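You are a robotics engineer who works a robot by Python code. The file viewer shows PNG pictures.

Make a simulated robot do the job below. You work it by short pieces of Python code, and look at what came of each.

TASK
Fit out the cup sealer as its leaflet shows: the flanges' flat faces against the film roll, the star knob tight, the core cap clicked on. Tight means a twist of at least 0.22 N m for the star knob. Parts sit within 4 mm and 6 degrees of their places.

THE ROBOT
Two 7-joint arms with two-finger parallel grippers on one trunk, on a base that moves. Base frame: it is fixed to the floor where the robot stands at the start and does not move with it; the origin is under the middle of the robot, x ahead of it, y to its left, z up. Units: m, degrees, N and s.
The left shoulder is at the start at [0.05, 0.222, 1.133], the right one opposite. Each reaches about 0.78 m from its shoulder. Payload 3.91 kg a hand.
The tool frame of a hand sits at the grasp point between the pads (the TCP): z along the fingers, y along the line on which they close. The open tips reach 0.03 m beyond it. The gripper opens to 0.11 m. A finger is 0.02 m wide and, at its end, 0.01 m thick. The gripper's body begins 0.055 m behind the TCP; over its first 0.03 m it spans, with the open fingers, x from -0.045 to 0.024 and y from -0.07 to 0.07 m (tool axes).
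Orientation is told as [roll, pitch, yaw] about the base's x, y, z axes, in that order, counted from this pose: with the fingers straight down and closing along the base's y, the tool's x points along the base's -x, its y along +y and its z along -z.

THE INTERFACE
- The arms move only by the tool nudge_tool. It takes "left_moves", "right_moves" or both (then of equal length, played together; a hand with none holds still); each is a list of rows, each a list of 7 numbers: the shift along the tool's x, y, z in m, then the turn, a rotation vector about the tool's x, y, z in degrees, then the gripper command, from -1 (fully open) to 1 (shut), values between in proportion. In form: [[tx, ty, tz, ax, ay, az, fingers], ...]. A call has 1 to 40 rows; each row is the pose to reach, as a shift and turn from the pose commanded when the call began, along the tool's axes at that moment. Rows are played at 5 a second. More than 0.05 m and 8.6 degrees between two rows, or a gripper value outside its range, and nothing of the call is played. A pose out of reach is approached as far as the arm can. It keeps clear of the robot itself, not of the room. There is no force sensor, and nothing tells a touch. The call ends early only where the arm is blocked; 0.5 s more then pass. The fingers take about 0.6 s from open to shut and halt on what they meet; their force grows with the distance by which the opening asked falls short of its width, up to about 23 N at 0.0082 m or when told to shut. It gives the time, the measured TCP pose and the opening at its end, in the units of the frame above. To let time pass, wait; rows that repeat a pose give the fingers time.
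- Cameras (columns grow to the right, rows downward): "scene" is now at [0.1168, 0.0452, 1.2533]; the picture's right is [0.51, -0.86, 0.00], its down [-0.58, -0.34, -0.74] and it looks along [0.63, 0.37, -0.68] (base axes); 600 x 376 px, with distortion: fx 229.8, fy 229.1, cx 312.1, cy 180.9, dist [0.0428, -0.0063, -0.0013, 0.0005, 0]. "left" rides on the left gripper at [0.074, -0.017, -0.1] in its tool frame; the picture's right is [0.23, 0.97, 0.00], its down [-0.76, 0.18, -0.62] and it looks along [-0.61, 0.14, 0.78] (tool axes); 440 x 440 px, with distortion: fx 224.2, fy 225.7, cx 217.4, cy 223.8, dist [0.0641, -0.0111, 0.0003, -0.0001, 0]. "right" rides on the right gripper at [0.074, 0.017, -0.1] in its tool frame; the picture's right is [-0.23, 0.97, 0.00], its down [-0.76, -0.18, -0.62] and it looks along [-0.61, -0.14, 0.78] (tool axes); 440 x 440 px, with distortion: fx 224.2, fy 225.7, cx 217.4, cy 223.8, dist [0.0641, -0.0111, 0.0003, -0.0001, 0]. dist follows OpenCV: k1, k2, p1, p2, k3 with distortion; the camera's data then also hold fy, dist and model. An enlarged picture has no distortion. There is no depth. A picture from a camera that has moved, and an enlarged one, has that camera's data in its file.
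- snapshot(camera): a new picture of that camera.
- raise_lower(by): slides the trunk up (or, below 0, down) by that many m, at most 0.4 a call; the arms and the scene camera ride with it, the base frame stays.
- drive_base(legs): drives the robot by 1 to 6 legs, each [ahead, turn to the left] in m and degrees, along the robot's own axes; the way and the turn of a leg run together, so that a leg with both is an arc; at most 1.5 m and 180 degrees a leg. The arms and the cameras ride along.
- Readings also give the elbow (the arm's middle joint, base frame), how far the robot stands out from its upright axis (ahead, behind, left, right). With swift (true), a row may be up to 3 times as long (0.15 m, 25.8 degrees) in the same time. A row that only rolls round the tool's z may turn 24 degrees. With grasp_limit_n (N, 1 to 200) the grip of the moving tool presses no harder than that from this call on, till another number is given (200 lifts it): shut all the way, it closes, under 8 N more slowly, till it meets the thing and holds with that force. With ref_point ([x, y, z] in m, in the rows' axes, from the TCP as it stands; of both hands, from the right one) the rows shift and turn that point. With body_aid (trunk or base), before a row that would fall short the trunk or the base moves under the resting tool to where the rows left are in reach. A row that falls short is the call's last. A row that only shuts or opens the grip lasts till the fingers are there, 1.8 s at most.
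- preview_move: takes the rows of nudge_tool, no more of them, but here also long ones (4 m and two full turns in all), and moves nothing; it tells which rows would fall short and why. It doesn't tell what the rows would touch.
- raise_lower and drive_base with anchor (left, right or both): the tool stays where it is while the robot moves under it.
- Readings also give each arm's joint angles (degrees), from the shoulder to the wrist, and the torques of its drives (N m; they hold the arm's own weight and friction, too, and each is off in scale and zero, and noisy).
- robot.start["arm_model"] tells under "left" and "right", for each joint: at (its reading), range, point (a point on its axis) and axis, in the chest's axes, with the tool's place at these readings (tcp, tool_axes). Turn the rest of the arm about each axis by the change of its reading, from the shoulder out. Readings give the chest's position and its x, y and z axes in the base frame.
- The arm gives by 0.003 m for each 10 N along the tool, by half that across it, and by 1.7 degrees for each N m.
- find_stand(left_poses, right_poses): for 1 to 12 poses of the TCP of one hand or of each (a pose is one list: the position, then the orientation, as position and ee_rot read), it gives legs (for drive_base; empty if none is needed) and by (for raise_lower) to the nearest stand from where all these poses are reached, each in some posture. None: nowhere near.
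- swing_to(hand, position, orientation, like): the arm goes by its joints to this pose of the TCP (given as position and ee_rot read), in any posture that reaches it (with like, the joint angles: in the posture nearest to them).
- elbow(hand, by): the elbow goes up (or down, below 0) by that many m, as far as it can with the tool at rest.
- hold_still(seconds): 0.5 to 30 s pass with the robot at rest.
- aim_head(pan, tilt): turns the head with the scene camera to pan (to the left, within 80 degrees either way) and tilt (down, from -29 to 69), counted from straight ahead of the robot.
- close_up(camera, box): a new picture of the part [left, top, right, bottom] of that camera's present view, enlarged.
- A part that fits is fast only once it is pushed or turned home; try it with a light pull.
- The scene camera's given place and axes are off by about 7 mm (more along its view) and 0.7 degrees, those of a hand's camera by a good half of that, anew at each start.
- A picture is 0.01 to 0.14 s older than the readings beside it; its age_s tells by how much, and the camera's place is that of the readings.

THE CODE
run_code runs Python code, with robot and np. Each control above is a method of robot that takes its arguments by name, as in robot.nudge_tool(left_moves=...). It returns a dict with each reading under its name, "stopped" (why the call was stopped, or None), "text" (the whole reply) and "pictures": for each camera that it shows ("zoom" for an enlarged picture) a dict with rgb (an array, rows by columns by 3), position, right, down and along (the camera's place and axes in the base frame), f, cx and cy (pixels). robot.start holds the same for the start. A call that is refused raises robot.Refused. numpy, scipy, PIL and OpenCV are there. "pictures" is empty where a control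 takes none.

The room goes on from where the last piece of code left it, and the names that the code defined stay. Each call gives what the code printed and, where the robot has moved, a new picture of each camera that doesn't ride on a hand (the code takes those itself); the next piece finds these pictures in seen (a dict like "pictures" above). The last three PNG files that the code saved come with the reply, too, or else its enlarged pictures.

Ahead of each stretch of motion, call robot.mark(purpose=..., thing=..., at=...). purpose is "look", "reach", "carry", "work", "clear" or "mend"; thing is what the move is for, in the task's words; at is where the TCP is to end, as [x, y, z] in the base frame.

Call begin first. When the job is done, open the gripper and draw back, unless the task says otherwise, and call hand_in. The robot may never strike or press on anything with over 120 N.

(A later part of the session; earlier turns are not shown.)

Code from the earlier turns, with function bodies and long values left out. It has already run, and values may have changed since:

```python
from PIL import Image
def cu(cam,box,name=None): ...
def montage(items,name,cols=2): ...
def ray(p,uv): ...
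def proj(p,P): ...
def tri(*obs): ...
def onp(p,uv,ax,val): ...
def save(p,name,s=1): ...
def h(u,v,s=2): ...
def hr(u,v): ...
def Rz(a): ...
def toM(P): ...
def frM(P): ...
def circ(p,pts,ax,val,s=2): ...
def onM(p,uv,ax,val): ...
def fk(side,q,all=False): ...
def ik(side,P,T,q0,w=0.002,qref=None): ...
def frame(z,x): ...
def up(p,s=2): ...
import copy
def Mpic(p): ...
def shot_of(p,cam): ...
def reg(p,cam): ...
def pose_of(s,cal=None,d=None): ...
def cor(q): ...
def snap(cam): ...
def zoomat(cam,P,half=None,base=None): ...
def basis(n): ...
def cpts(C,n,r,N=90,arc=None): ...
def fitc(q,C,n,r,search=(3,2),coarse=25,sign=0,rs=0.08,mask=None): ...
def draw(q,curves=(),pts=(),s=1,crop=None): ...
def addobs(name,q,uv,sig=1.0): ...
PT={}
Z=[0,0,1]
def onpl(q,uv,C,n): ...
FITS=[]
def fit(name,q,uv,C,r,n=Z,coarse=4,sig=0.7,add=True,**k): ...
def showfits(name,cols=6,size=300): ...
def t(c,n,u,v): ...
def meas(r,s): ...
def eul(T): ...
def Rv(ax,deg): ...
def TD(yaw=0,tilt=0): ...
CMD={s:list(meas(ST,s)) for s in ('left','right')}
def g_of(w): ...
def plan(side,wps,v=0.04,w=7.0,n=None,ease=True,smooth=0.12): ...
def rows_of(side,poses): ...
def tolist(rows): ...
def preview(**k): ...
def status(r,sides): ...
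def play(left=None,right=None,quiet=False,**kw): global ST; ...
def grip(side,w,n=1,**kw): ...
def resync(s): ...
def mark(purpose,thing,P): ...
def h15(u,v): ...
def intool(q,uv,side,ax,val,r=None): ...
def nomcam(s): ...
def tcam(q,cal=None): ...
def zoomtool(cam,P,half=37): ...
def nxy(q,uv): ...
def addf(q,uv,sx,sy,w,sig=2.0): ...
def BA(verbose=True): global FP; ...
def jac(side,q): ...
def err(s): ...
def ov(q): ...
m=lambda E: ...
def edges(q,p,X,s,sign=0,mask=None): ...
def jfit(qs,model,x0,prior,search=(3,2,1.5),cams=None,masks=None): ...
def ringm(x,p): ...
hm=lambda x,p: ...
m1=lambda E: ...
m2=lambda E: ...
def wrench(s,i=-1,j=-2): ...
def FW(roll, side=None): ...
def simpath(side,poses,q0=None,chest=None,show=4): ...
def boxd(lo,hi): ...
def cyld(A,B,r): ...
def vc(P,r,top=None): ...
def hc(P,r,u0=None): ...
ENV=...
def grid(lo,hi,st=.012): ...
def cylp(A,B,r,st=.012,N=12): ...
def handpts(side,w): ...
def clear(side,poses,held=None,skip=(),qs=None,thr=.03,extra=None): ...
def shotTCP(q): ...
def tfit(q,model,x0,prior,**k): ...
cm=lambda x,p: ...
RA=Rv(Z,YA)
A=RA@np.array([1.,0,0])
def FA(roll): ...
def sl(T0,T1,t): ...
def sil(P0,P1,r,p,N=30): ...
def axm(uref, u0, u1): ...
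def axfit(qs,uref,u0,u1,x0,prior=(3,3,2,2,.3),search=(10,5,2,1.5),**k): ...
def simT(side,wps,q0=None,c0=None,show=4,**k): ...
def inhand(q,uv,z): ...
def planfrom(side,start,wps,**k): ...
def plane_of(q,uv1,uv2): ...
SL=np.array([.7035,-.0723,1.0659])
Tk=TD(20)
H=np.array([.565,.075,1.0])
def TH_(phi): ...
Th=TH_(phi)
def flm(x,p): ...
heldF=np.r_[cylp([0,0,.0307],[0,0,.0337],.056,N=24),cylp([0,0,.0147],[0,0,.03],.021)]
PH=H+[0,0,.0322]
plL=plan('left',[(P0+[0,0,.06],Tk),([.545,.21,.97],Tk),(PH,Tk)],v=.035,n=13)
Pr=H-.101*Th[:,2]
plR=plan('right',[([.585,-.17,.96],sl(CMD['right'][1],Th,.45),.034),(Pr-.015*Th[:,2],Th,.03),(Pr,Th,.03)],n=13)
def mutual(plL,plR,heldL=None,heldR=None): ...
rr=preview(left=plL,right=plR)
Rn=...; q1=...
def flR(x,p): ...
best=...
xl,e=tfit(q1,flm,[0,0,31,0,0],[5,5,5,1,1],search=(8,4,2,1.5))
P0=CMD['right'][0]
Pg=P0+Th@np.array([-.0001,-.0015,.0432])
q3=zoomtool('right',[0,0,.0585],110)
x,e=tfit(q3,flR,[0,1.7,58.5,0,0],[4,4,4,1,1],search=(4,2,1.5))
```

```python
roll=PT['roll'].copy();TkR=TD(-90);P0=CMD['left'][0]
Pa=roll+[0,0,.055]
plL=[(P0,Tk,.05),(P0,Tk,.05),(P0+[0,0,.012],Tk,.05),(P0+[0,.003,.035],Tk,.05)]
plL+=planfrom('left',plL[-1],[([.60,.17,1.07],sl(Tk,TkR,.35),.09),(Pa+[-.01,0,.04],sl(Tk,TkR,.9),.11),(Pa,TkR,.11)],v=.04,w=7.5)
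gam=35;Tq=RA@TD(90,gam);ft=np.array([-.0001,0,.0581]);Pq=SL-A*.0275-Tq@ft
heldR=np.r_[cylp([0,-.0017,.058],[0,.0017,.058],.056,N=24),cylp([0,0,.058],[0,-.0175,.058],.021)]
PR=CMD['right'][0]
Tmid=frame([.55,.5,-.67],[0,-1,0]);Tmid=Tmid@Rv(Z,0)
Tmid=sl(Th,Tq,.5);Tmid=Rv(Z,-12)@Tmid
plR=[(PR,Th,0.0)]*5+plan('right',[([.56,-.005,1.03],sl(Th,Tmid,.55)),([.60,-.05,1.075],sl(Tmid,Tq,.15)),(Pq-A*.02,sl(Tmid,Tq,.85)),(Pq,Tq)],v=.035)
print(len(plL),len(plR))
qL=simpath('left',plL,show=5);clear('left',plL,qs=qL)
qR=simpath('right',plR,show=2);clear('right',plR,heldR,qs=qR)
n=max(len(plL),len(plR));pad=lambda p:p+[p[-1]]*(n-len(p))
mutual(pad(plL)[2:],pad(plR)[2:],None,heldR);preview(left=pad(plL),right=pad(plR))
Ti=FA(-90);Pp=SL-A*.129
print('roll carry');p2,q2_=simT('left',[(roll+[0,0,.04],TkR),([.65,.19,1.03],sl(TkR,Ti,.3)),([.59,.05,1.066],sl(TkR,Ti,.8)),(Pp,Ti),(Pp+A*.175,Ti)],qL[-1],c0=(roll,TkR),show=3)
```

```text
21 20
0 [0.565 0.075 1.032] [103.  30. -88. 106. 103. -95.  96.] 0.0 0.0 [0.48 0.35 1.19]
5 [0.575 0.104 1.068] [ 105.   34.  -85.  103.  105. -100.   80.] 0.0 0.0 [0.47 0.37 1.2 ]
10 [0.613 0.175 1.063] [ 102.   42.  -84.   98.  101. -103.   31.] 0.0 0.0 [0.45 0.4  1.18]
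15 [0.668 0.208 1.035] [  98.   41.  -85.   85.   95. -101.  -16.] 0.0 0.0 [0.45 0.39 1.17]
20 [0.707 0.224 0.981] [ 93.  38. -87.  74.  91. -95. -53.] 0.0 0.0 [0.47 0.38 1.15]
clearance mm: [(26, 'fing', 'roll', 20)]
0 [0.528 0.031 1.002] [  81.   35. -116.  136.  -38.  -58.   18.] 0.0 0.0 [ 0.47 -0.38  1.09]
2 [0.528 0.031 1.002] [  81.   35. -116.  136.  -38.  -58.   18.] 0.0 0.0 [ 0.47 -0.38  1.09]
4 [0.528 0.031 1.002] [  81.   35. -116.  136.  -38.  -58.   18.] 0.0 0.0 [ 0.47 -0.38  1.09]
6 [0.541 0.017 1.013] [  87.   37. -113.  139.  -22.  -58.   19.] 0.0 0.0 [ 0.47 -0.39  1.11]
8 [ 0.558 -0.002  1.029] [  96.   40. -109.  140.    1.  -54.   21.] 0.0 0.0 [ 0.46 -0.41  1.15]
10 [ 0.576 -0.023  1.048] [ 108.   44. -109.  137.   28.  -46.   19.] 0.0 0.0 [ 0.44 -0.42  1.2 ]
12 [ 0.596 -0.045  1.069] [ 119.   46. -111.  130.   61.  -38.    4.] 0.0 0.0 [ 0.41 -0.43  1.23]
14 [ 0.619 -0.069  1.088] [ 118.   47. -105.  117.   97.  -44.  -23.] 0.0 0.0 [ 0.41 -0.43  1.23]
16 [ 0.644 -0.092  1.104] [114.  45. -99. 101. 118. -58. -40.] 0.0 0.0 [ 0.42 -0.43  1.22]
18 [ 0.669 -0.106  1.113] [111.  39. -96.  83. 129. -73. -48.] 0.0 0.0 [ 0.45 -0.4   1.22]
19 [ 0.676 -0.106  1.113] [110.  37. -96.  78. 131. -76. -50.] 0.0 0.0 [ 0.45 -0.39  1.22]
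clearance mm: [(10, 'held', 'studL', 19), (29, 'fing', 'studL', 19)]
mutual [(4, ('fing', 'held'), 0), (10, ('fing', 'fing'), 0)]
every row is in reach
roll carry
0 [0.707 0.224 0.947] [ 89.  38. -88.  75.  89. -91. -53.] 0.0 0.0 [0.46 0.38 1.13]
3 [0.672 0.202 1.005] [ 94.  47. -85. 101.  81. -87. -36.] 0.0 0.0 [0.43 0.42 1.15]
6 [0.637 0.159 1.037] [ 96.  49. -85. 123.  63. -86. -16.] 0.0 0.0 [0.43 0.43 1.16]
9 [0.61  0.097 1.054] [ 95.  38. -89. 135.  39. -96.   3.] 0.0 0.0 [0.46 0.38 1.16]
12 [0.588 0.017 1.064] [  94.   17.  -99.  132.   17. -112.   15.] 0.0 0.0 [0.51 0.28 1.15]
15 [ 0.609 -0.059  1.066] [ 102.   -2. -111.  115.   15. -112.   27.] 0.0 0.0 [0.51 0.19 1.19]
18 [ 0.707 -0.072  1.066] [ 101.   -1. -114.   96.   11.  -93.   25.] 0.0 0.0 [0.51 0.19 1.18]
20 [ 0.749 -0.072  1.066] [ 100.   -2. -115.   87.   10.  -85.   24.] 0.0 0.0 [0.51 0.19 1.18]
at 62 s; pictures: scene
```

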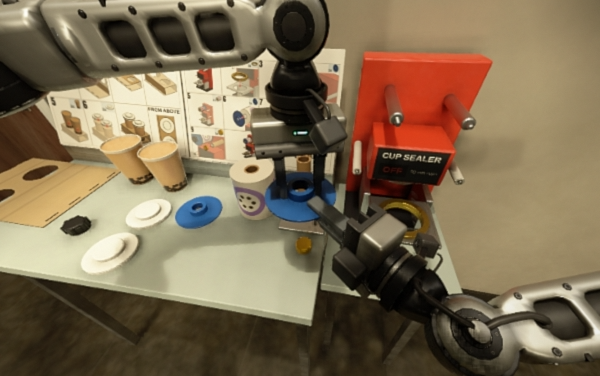

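```python
mark('carry','flange',Pq)
r=play(left=plL,right=plR)
Rn=snap('right');q3=zoomtool('right',[0,-.01,.0585],110);s5=zoomat('scene',SL-A*.02,60);q4=zoomat('right',SL+A*.01,50,Rn)
x,e=tfit(q3,flR,[0,1.75,58.1,0,0],[4,4,4,1,1],search=(4,2,1.5));print(x,e)
montage([draw(q3,[proj(tcam(q3),c) for c in flR(x,0)],s=2),up(q4),up(s5,1.46),up(Rn)],'a.png')
```

```text
left at [0.7059 0.2251 0.9811] err mm [-0.9  0.7  0.3] deg [-0.  -0.1 -0.1] w 0.11 
  q [92.0, 37.8, -86.5, 74.9, 90.3, -94.9, -53.1] tau [20.21, -1.39, 3.91, -0.2, 0.14, -0.11, 0.07] elbow [0.47 0.38 1.15]
right at [ 0.6755 -0.107   1.1123] err mm [-0.7 -1.1 -1.1] deg [-0.2 -0.1 -0.1] w 0.0035 
  q [115.0, 36.3, -104.2, 79.0, 136.5, -72.4, -52.5] tau [14.51, -0.67, 6.85, -1.39, 0.4, 0.52, -0.01] elbow [ 0.45 -0.39  1.24]
t 66.6 stopped None chest z 1.1342
[ 0.0792  1.5768 59.6718  0.1401 -0.0241] 0.11993559110401183
at 67 s; pictures: scene, a.png
```

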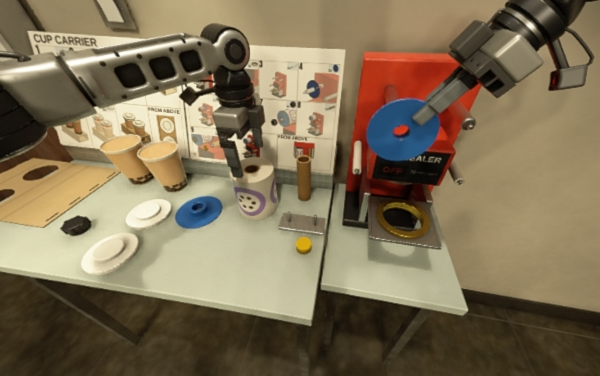

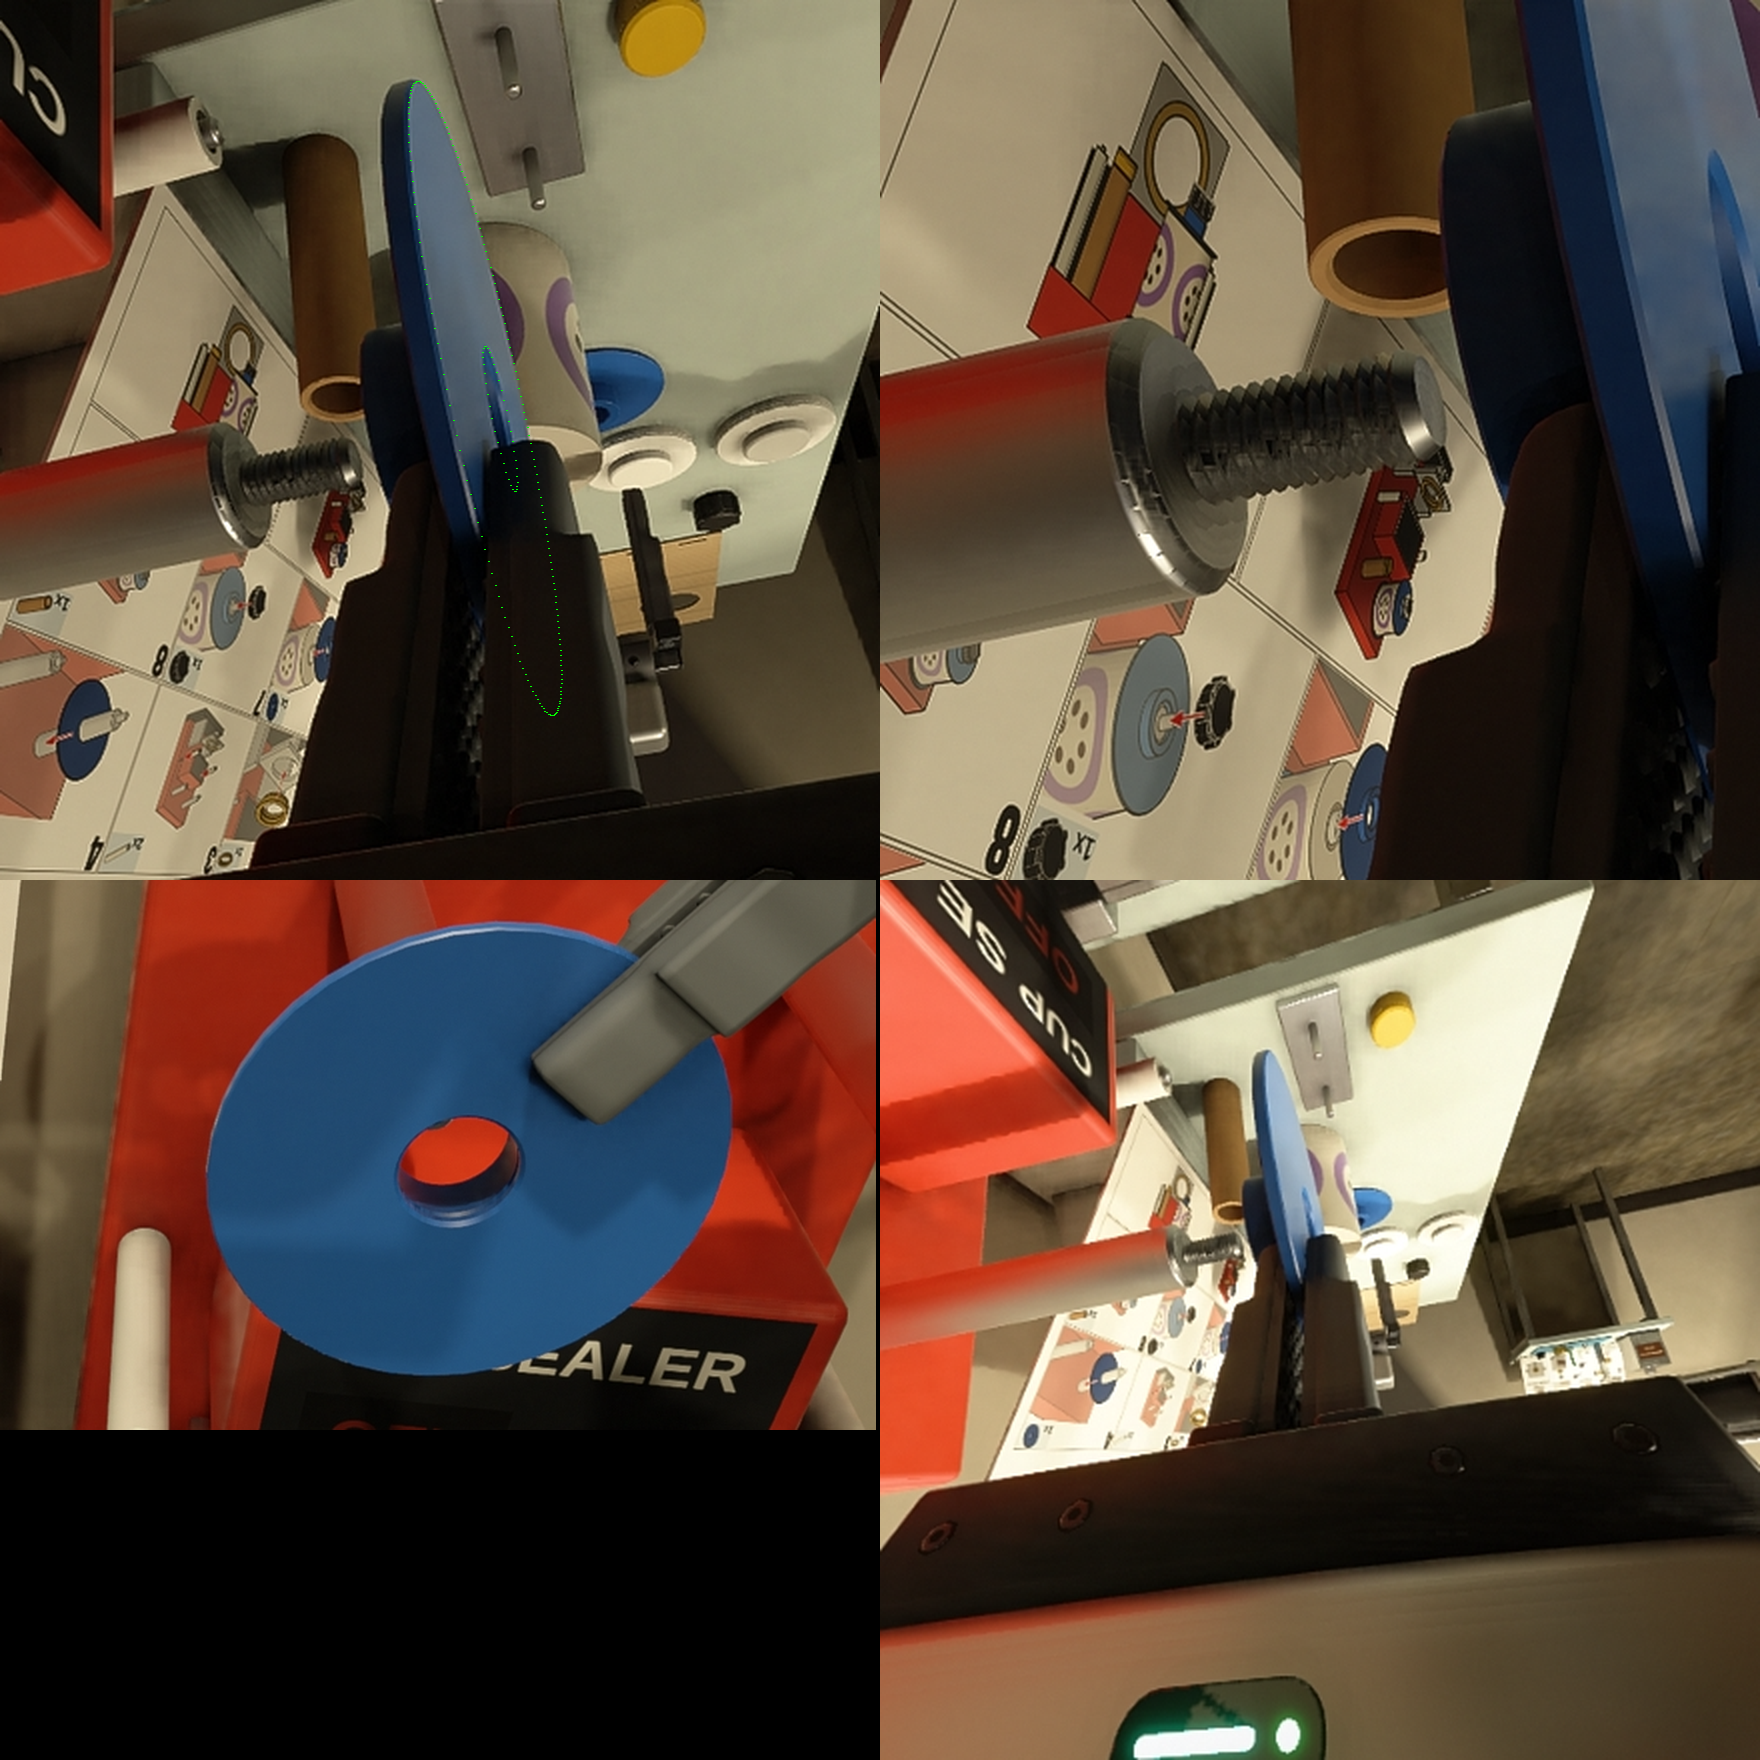

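```python
def anchor(cam,names,base=None):
    base=base or snap(cam);spec={'cap':(.0158,37),'core':(.0179,37),'roll':(.0179,37),'discB':(.0563,60)}
    for n in names:
        rr_,hf=spec[n];q=zoomat(cam,PT[n],hf if cam!='scene' else 50,base);fit(n,q,None,PT[n],rr_,coarse=8,rs=.005,sig=1. if n!='cap' else 1.5)
anchor('scene',['core','cap','discB']);anchor('right',['core','cap'],Rn)
addobs('studL',q4,h(1429-880,402),1.5)
BA(['studL','spLe']);showfits('b.png')
def flW(x,p):
    n=np.array([1,np.radians(x[3]),np.radians(x[4])]);n/=np.linalg.norm(n);C=x[:3]*1e-3
    return [cpts(C,n,.056,180),cpts(C,n,.0136,40)]
Pe,Te=shotTCP(q3);c0=Pe+Te@(x[:3]*1e-3);print(c0)
xf,e=jfit([q3,s5],flW,[*c0*1e3,.45,0],[4,4,4,1,1],search=(5,3,1.5));print(xf,e)
xs,e,cs=axfit([q4],.726,.73,.765,[PT['spLe'][1]*1e3,PT['spLe'][2]*1e3,.45,0,12.5],prior=(1,1,.1,.1,.3),search=(5,3,1.5));print(xs,e)
montage([draw(q3,[proj(cor(q3),c) for c in flW(xf,0)],s=2),draw(s5,[proj(cor(s5),c) for c in flW(xf,0)],s=1.46),draw(q4,cs[0],s=2)],'a.png')
```

```text
rms 0.47 0.9 shot rms 0.41 finger [0.0097 0.0008 0.0288] outliers [('trayFL', 0, [0.7, -3.4])]
scene [ 0.8  1.7 13.2] [ 0.11  0.12 -0.21] sd [0.9 1.2 0.8] [0.12 0.09 0.08]
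left [-0.5  1.9 10.1] [-0.18 -0.03  0.02] sd [0.3 0.4 0.5] [0.09 0.09 0.07]
right [ 3.1 -0.9  0.6] [ 0.07 -0.09  0.26] sd [0.2 0.4 0.5] [0.09 0.08 0.07]
studL [ 0.7033 -0.0723  1.0659] [0.5 0.4 0.5]
spLe [ 0.7259 -0.072   1.066 ] [0.9 0.6 0.7]
[ 0.6744 -0.0723  1.0638]
[ 674.0452  -74.3183 1065.7267    0.3479    0.1889] 0.24724727801880658
[ -72.0923 1065.7734    0.4838    0.0957   12.4708] 0.16350863215295286
at 67 s; pictures: b.png, a.png
```

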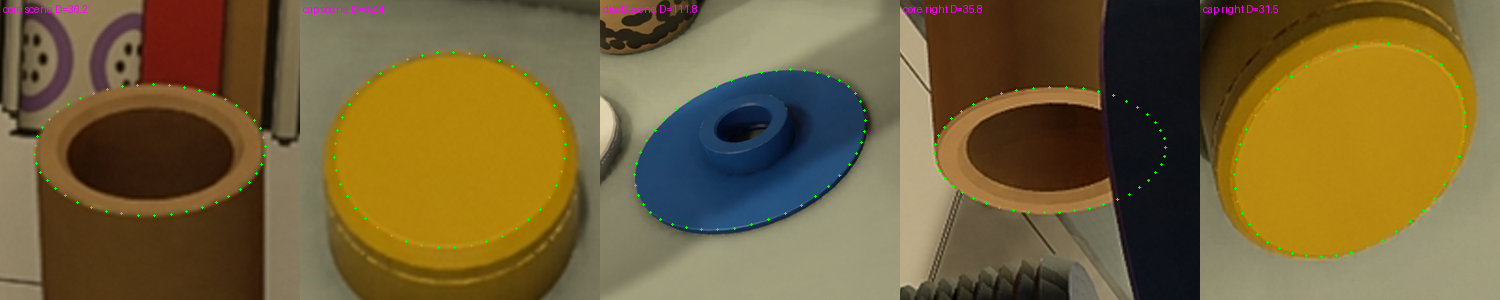

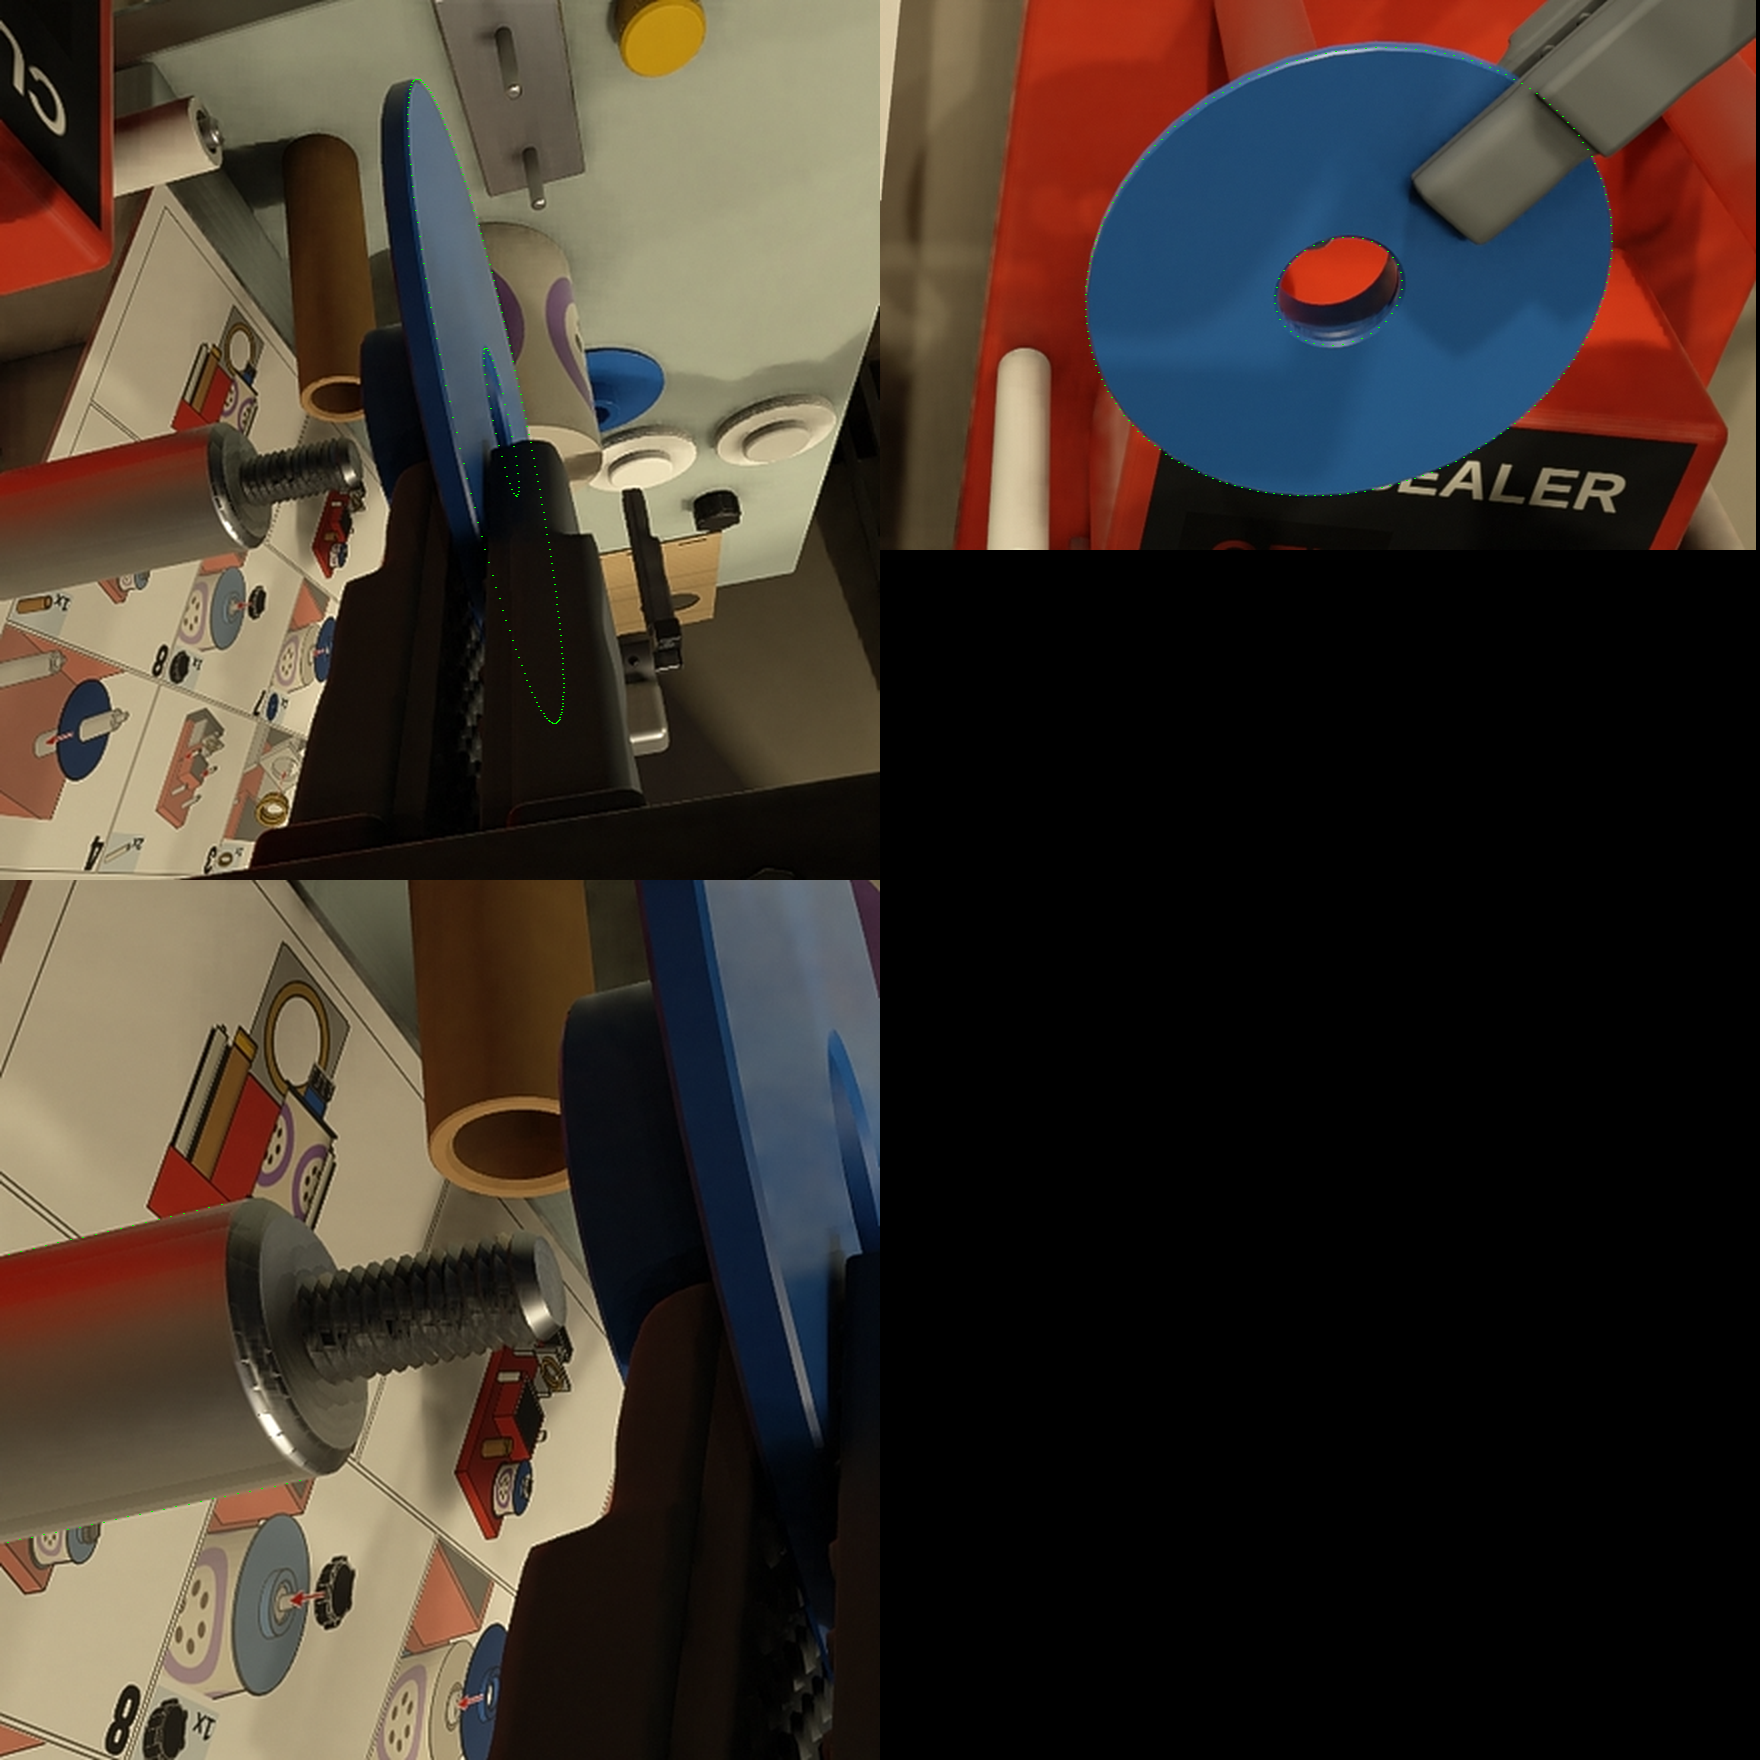

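```python
P0=CMD['right'][0]+[0,.0018,.0001]
pl=[(P0+A*d,Tq,0.0) for d in (.004,.015,.025,.031,.036,.041,.047)]
mark('carry','flange',pl[-1][0])
r=play(right=pl);print(wrench('right').round(1))
q3=zoomtool('right',[0,-.01,.0585],110);s5=zoomat('scene',SL+A*.02,60)
x,e=tfit(q3,flR,[0,1.6,59,0,0],[4,4,4,1,1],search=(4,2,1.5));print(x,e)
montage([draw(q3,[proj(tcam(q3),c) for c in flR(x,0)],s=2),up(s5,1.46)],'a.png')
```

```text
right at [ 0.7231 -0.1049  1.1118] err mm [-0.2 -1.1 -1.7] deg [-0.2 -0.1 -0.1] w 0.0035 
  q [111.4, 28.1, -103.4, 62.0, 137.7, -77.6, -59.3] tau [14.53, -1.21, 5.86, -1.3, 0.43, 0.36, -0.13] elbow [ 0.47 -0.35  1.23]
t 68.4 stopped None chest z 1.1343
[-2.1 -0.5  0.1  0.2 -0.4 -0.4]
[ 0.0183  1.5989 59.6411  0.1152 -0.0494] 0.16591265392637145
at 68 s; pictures: scene, a.png
```

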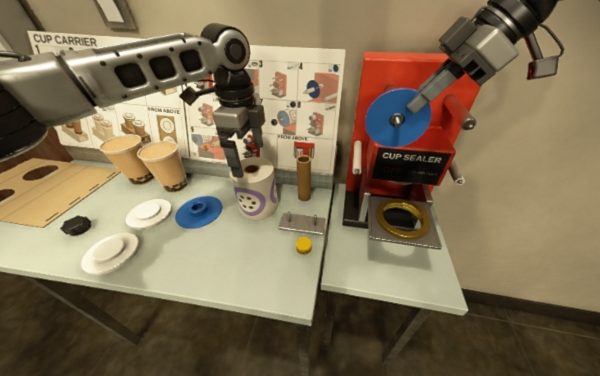

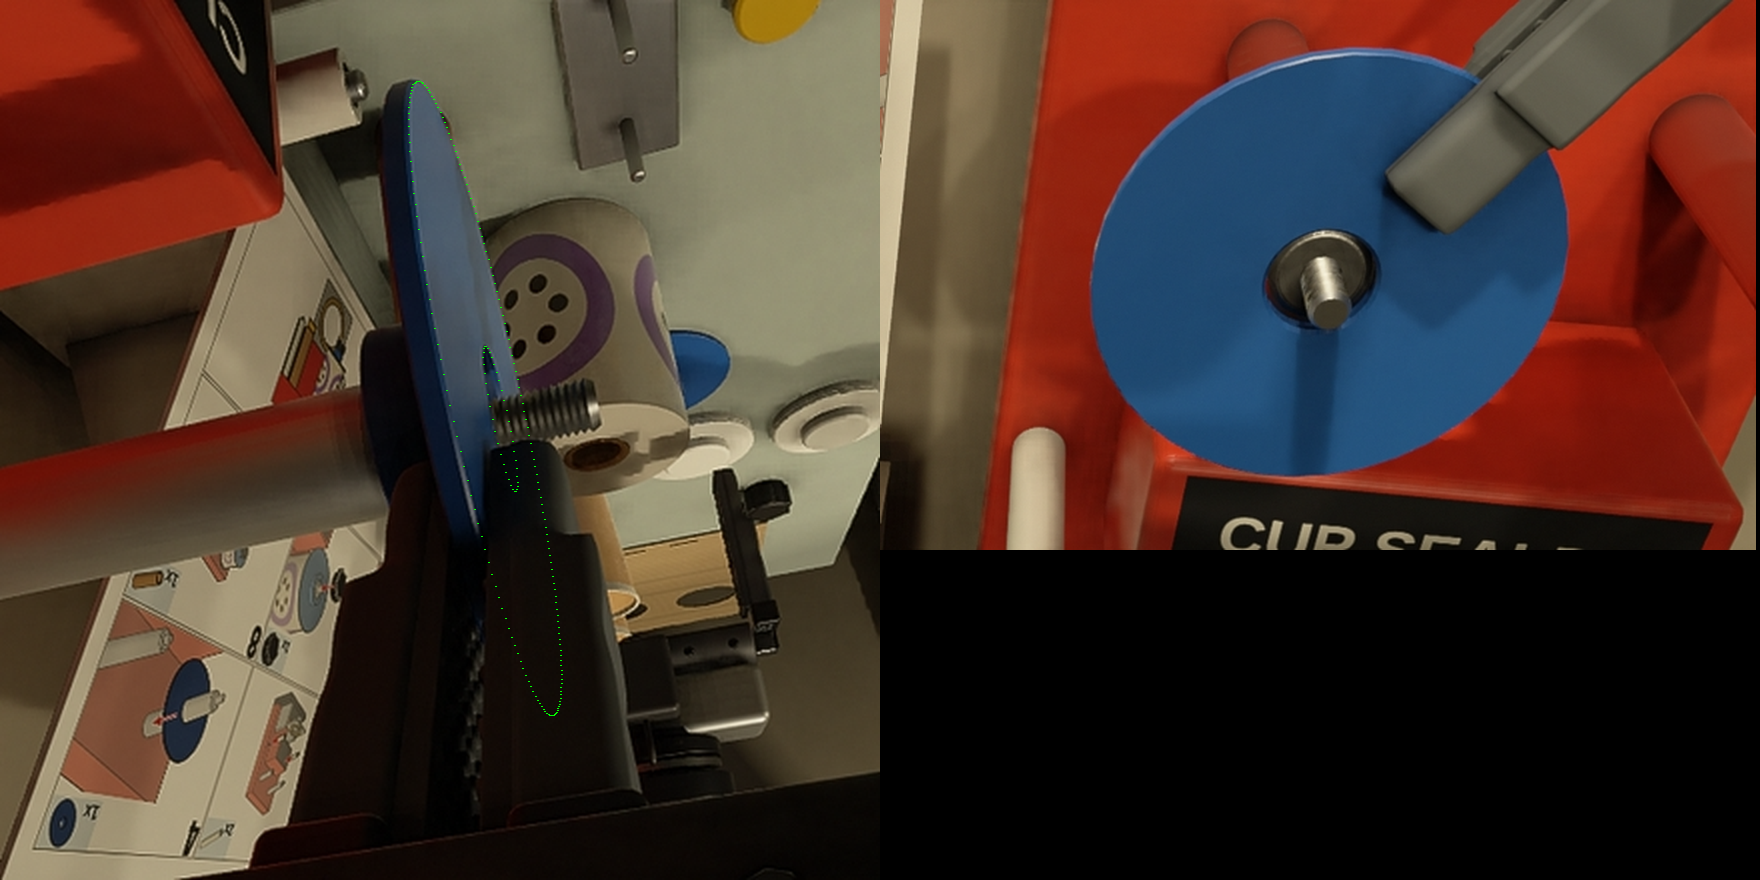

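```python
P0=CMD['right'][0]
pl=[(P0+A*d,Tq,0.0) for d in (.01,.024,.036,.042)]
mark('carry','flange',pl[-1][0])
r=play(right=pl);print(wrench('right').round(1))
P0=CMD['right'][0];uF=.7631
def axisL(u): return SL+A*(u-SL[0])
ex={'disc':cyld(axisL(uF),axisL(uF+.0035),.056),'hub':cyld(axisL(uF),axisL(uF+.0195),.021)}
for gp_,al in ((20,55),(30,52)):
    Tp=RA@Rv([1,0,0],gp_)@TD(0,90-al);ct=np.array([-.0097,0,.029]);rad=RA@Rv([1,0,0],gp_)@np.array([0,0,1.])
    tcp=lambda u,h=0:axisL(u)+rad*h-Tp@ct
    pl=[(P0,Tq,.02),(P0,Tq,.02),(P0-Tq[:,2]*.015,Tq,.02),(P0-Tq[:,2]*.038,Tq,.02)]
    pl+=planfrom('right',pl[-1],[(P0-Tq[:,2]*.042-A*.04,sl(Tq,Tp,.3),.03),(tcp(.742,.035),sl(Tq,Tp,.9),.038),(tcp(.748,.0),Tp,.038)],v=.03,w=7.5)
    n1=len(pl);pl2=[(tcp(u),Tp,.038) for u in np.linspace(.76,.8685,6)]
    print(gp_,al,n1);q_=simpath('right',pl+pl2,show=3);clear('right',pl,qs=q_,extra=ex)
    c0=copy.deepcopy(CMD['right']);CMD['right']=list(pl[-1][:2]);clear('right',pl2,qs=q_[n1:]);CMD['right']=c0
```

```text
right at [ 0.7649 -0.104   1.1126] err mm [-0.4 -0.6 -0.9] deg [0.1 0.  0. ] w 0.0035 
  q [107.4, 18.2, -101.2, 40.7, 137.4, -85.2, -67.1] tau [16.3, 0.14, 4.64, -1.06, 0.28, 0.35, -0.03] elbow [ 0.49 -0.3   1.22]
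t 69.5 stopped None chest z 1.1343
[13.2  2.8  0.8 -0.2  2.1  1.6]
20 55 18
0 [ 0.765 -0.103  1.114] [ 107.   17. -101.   39.  137.  -86.  -67.] 0.0 0.0 [ 0.5  -0.3   1.22]
3 [ 0.765 -0.125  1.145] [ 110.   16. -101.   32.  138.  -92.  -70.] 0.0 0.0 [ 0.49 -0.29  1.23]
6 [ 0.739 -0.127  1.147] [ 115.   31. -104.   62.  137.  -74.  -43.] 0.0 0.0 [ 0.46 -0.37  1.24]
9 [ 0.724 -0.119  1.141] [ 122.   37. -111.   80.  132.  -57.  -14.] 0.0 0.0 [ 0.43 -0.39  1.26]
12 [ 0.721 -0.104  1.128] [ 129.   35. -121.   90.  124.  -44.   18.] 0.0 0.0 [ 0.42 -0.39  1.29]
15 [ 0.72  -0.088  1.107] [ 138.   25. -135.   96.  116.  -34.   54.] 0.0 0.0 [ 0.41 -0.34  1.33]
18 [ 0.735 -0.078  1.083] [ 137.   18. -139.   93.  114.  -30.   67.] 0.0 0.0 [ 0.42 -0.31  1.33]
21 [ 0.801 -0.078  1.083] [ 125.   16. -132.   73.  120.  -37.   52.] 0.0 0.0 [ 0.46 -0.3   1.29]
23 [ 0.844 -0.077  1.083] [ 117.   12. -127.   56.  124.  -43.   42.] 0.0 0.0 [ 0.49 -0.27  1.26]
clearance mm: [(6, 'fing', 'hub', 0), (6, 'fing', 'spL', 17), (7, 'fing', 'disc', 11), (13, 'fing', 'studL', 17)]
clearance mm: [(5, 'fing', 'spL', 5), (13, 'fing', 'studL', 5), (18, 'fing', 'plate', 5), (22, 'cam', 'spL', 5), (26, 'cam', 'studL', 5)]
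30 52 19
0 [ 0.765 -0.103  1.114] [ 107.   17. -101.   39.  137.  -86.  -67.] 0.0 0.0 [ 0.5  -0.3   1.22]
3 [ 0.765 -0.125  1.145] [ 110.   16. -101.   32.  138.  -92.  -70.] 0.0 0.0 [ 0.49 -0.29  1.23]
6 [ 0.741 -0.127  1.147] [ 114.   31. -103.   60.  138.  -75.  -45.] 0.0 0.0 [ 0.46 -0.36  1.24]
9 [ 0.724 -0.122  1.141] [ 119.   39. -108.   79.  135.  -58.  -19.] 0.0 0.0 [ 0.43 -0.4   1.25]
12 [ 0.721 -0.112  1.128] [ 125.   40. -118.   90.  129.  -42.    9.] 0.0 0.0 [ 0.42 -0.41  1.27]
15 [ 0.718 -0.099  1.111] [ 136.   33. -133.   98.  121.  -27.   43.] 0.0 0.0 [ 0.41 -0.38  1.31]
18 [ 0.723 -0.081  1.081] [ 141.   20. -146.  101.  110.  -15.   78.] 0.0 0.0 [ 0.41 -0.32  1.34]
21 [ 0.778 -0.08   1.081] [ 129.   21. -136.   86.  116.  -23.   63.] 0.0 0.0 [ 0.45 -0.33  1.3 ]
24 [ 0.843 -0.08   1.081] [ 116.   18. -125.   63.  123.  -33.   46.] 0.0 0.0 [ 0.48 -0.3   1.25]
clearance mm: [(6, 'fing', 'hub', 0), (6, 'fing', 'spL', 18), (7, 'fing', 'disc', 12), (13, 'fing', 'studL', 18)]
clearance mm: [(5, 'fing', 'spL', 5), (13, 'fing', 'studL', 5), (17, 'cam', 'spL', 5), (18, 'cam', 'studL', 5), (18, 'fing', 'plate', 5)]
at 70 s; pictures: scene
```

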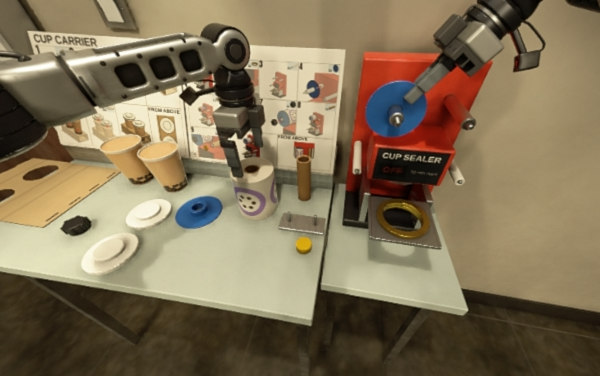

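```python
gp_,al=18,56
Tp=RA@Rv([1,0,0],gp_)@TD(0,90-al);ct=np.array([-.0097,0,.029]);rad=RA@Rv([1,0,0],gp_)@np.array([0,0,1.])
tcp=lambda u,h=0:axisL(u)+rad*h-Tp@ct
pl=[(P0,Tq,.02),(P0,Tq,.02),(P0-Tq[:,2]*.015,Tq,.02),(P0-Tq[:,2]*.038,Tq,.02)]
pl+=planfrom('right',pl[-1],[(P0-Tq[:,2]*.042-A*.042,sl(Tq,Tp,.3),.03),(tcp(.738,.036),sl(Tq,Tp,.9),.04),(tcp(.748,.0),Tp,.04)],v=.03,w=7.5)
q_=simpath('right',pl,show=0);clear('right',pl,qs=q_,extra=ex);rr=preview(right=pl)
if 'every row' in rr['text']:
    mark('reach','flange',pl[-1][0]);r=play(right=pl)
    Rn=snap('right');s5=zoomat('scene',SL+A*.05,60);montage([up(Rn),up(s5,1.46)],'a.png')
```

```text
clearance mm: [(6, 'fing', 'hub', 0), (7, 'fing', 'spL', 17), (8, 'fing', 'disc', 3), (14, 'fing', 'studL', 17)]
every row is in reach
right at [ 0.7233 -0.0782  1.0824] err mm [-0.5 -0.3 -1.2] deg [0.2 0.1 0.1] w 0.0396 
  q [129.6, 25.9, -125.7, 95.7, 99.4, -42.2, 72.7] tau [12.69, -0.04, 5.87, -3.16, -0.21, 0.58, -0.11] elbow [ 0.44 -0.34  1.3 ]
t 73.8 stopped None chest z 1.1344
at 74 s; pictures: scene, a.png
```

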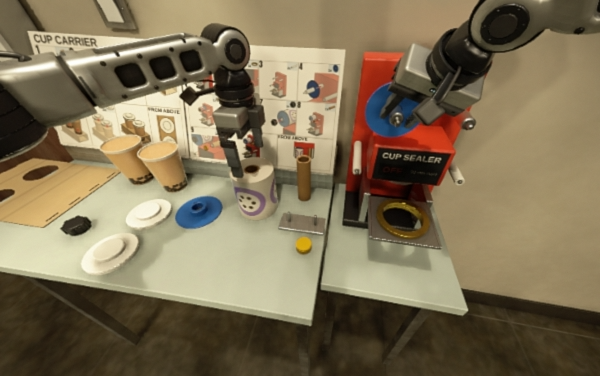

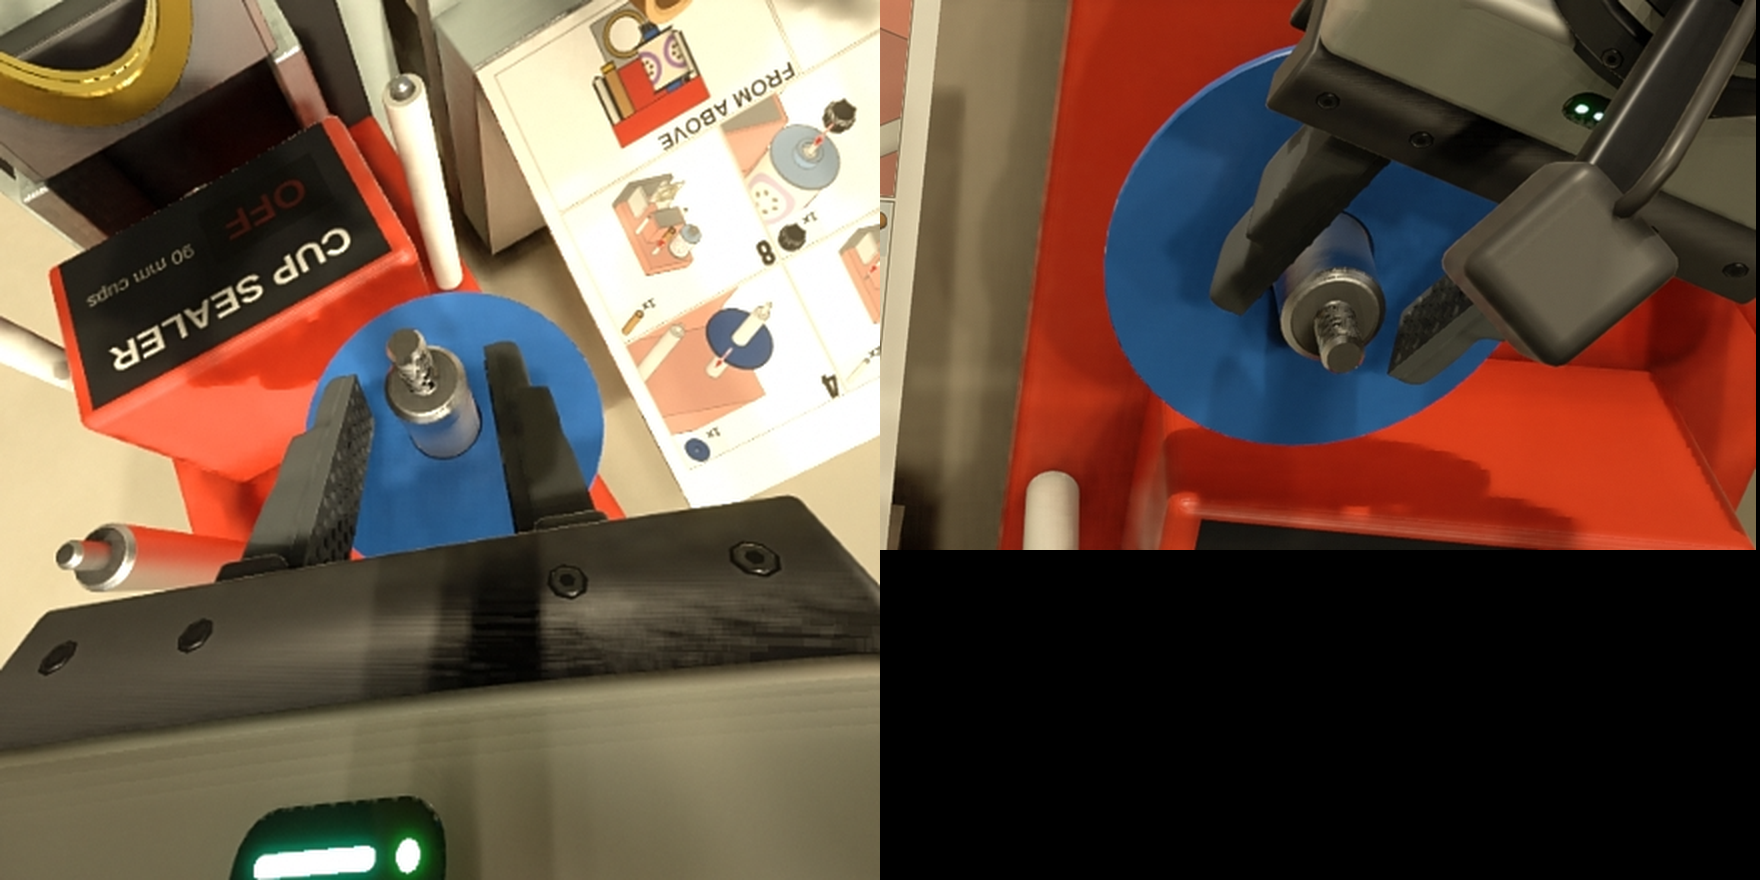

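```python
qa=zoomat('right',PT['studL'],37,Rn);qb=zoomat('right',PT['studR'],37,Rn)
nA=A
fit('studL',qa,None,PT['studL'],.0039,n=nA,coarse=10,rs=.05,sig=1.);fit('studR',qb,None,PT['studR'],.0032,n=nA,coarse=10,rs=.1,sig=1.5,add=False);FL=list(FITS);showfits('b.png')
pl=[(tcp(u),Tp,.04) for u in (.756,.766,.782,.802,.822,.841,.855,.863,.8675,.8705)]
mark('work','flange',pl[-1][0]);r=play(right=pl);print(wrench('right').round(1))
Rn=snap('right');s5=zoomat('scene',SL+A*.15,60);q5=zoomat('right',axisL(.868),110,Rn)
xf,e=jfit([q5,s5],flW,[*axisL(.8685)*1e3,.45,0],[4,1,1,1,1],search=(5,3,1.5));print(xf,e)
montage([draw(q5,[proj(cor(q5),c) for c in flW(xf,0)],s=2),draw(s5,[proj(cor(s5),c) for c in flW(xf,0)],s=1.46)],'a.png')
```

```text
right at [ 0.8419 -0.0769  1.0824] err mm [-4.3  0.1 -1.2] deg [0.1 0.6 0.4] w 0.0396 
  q [112.2, 13.1, -116.4, 54.1, 112.5, -50.1, 42.8] tau [16.51, 0.77, 5.16, -5.19, -0.92, 1.82, -0.2] elbow [ 0.49 -0.28  1.24]
t 76.2 stopped None chest z 1.1346
[-2.5  0.7 -3.7  0.1  0.8  0.2]
[ 867.7861  -70.7281 1065.4682   -0.079    -1.8572] 0.2724230115899212
at 76 s; pictures: scene, b.png, a.png
```

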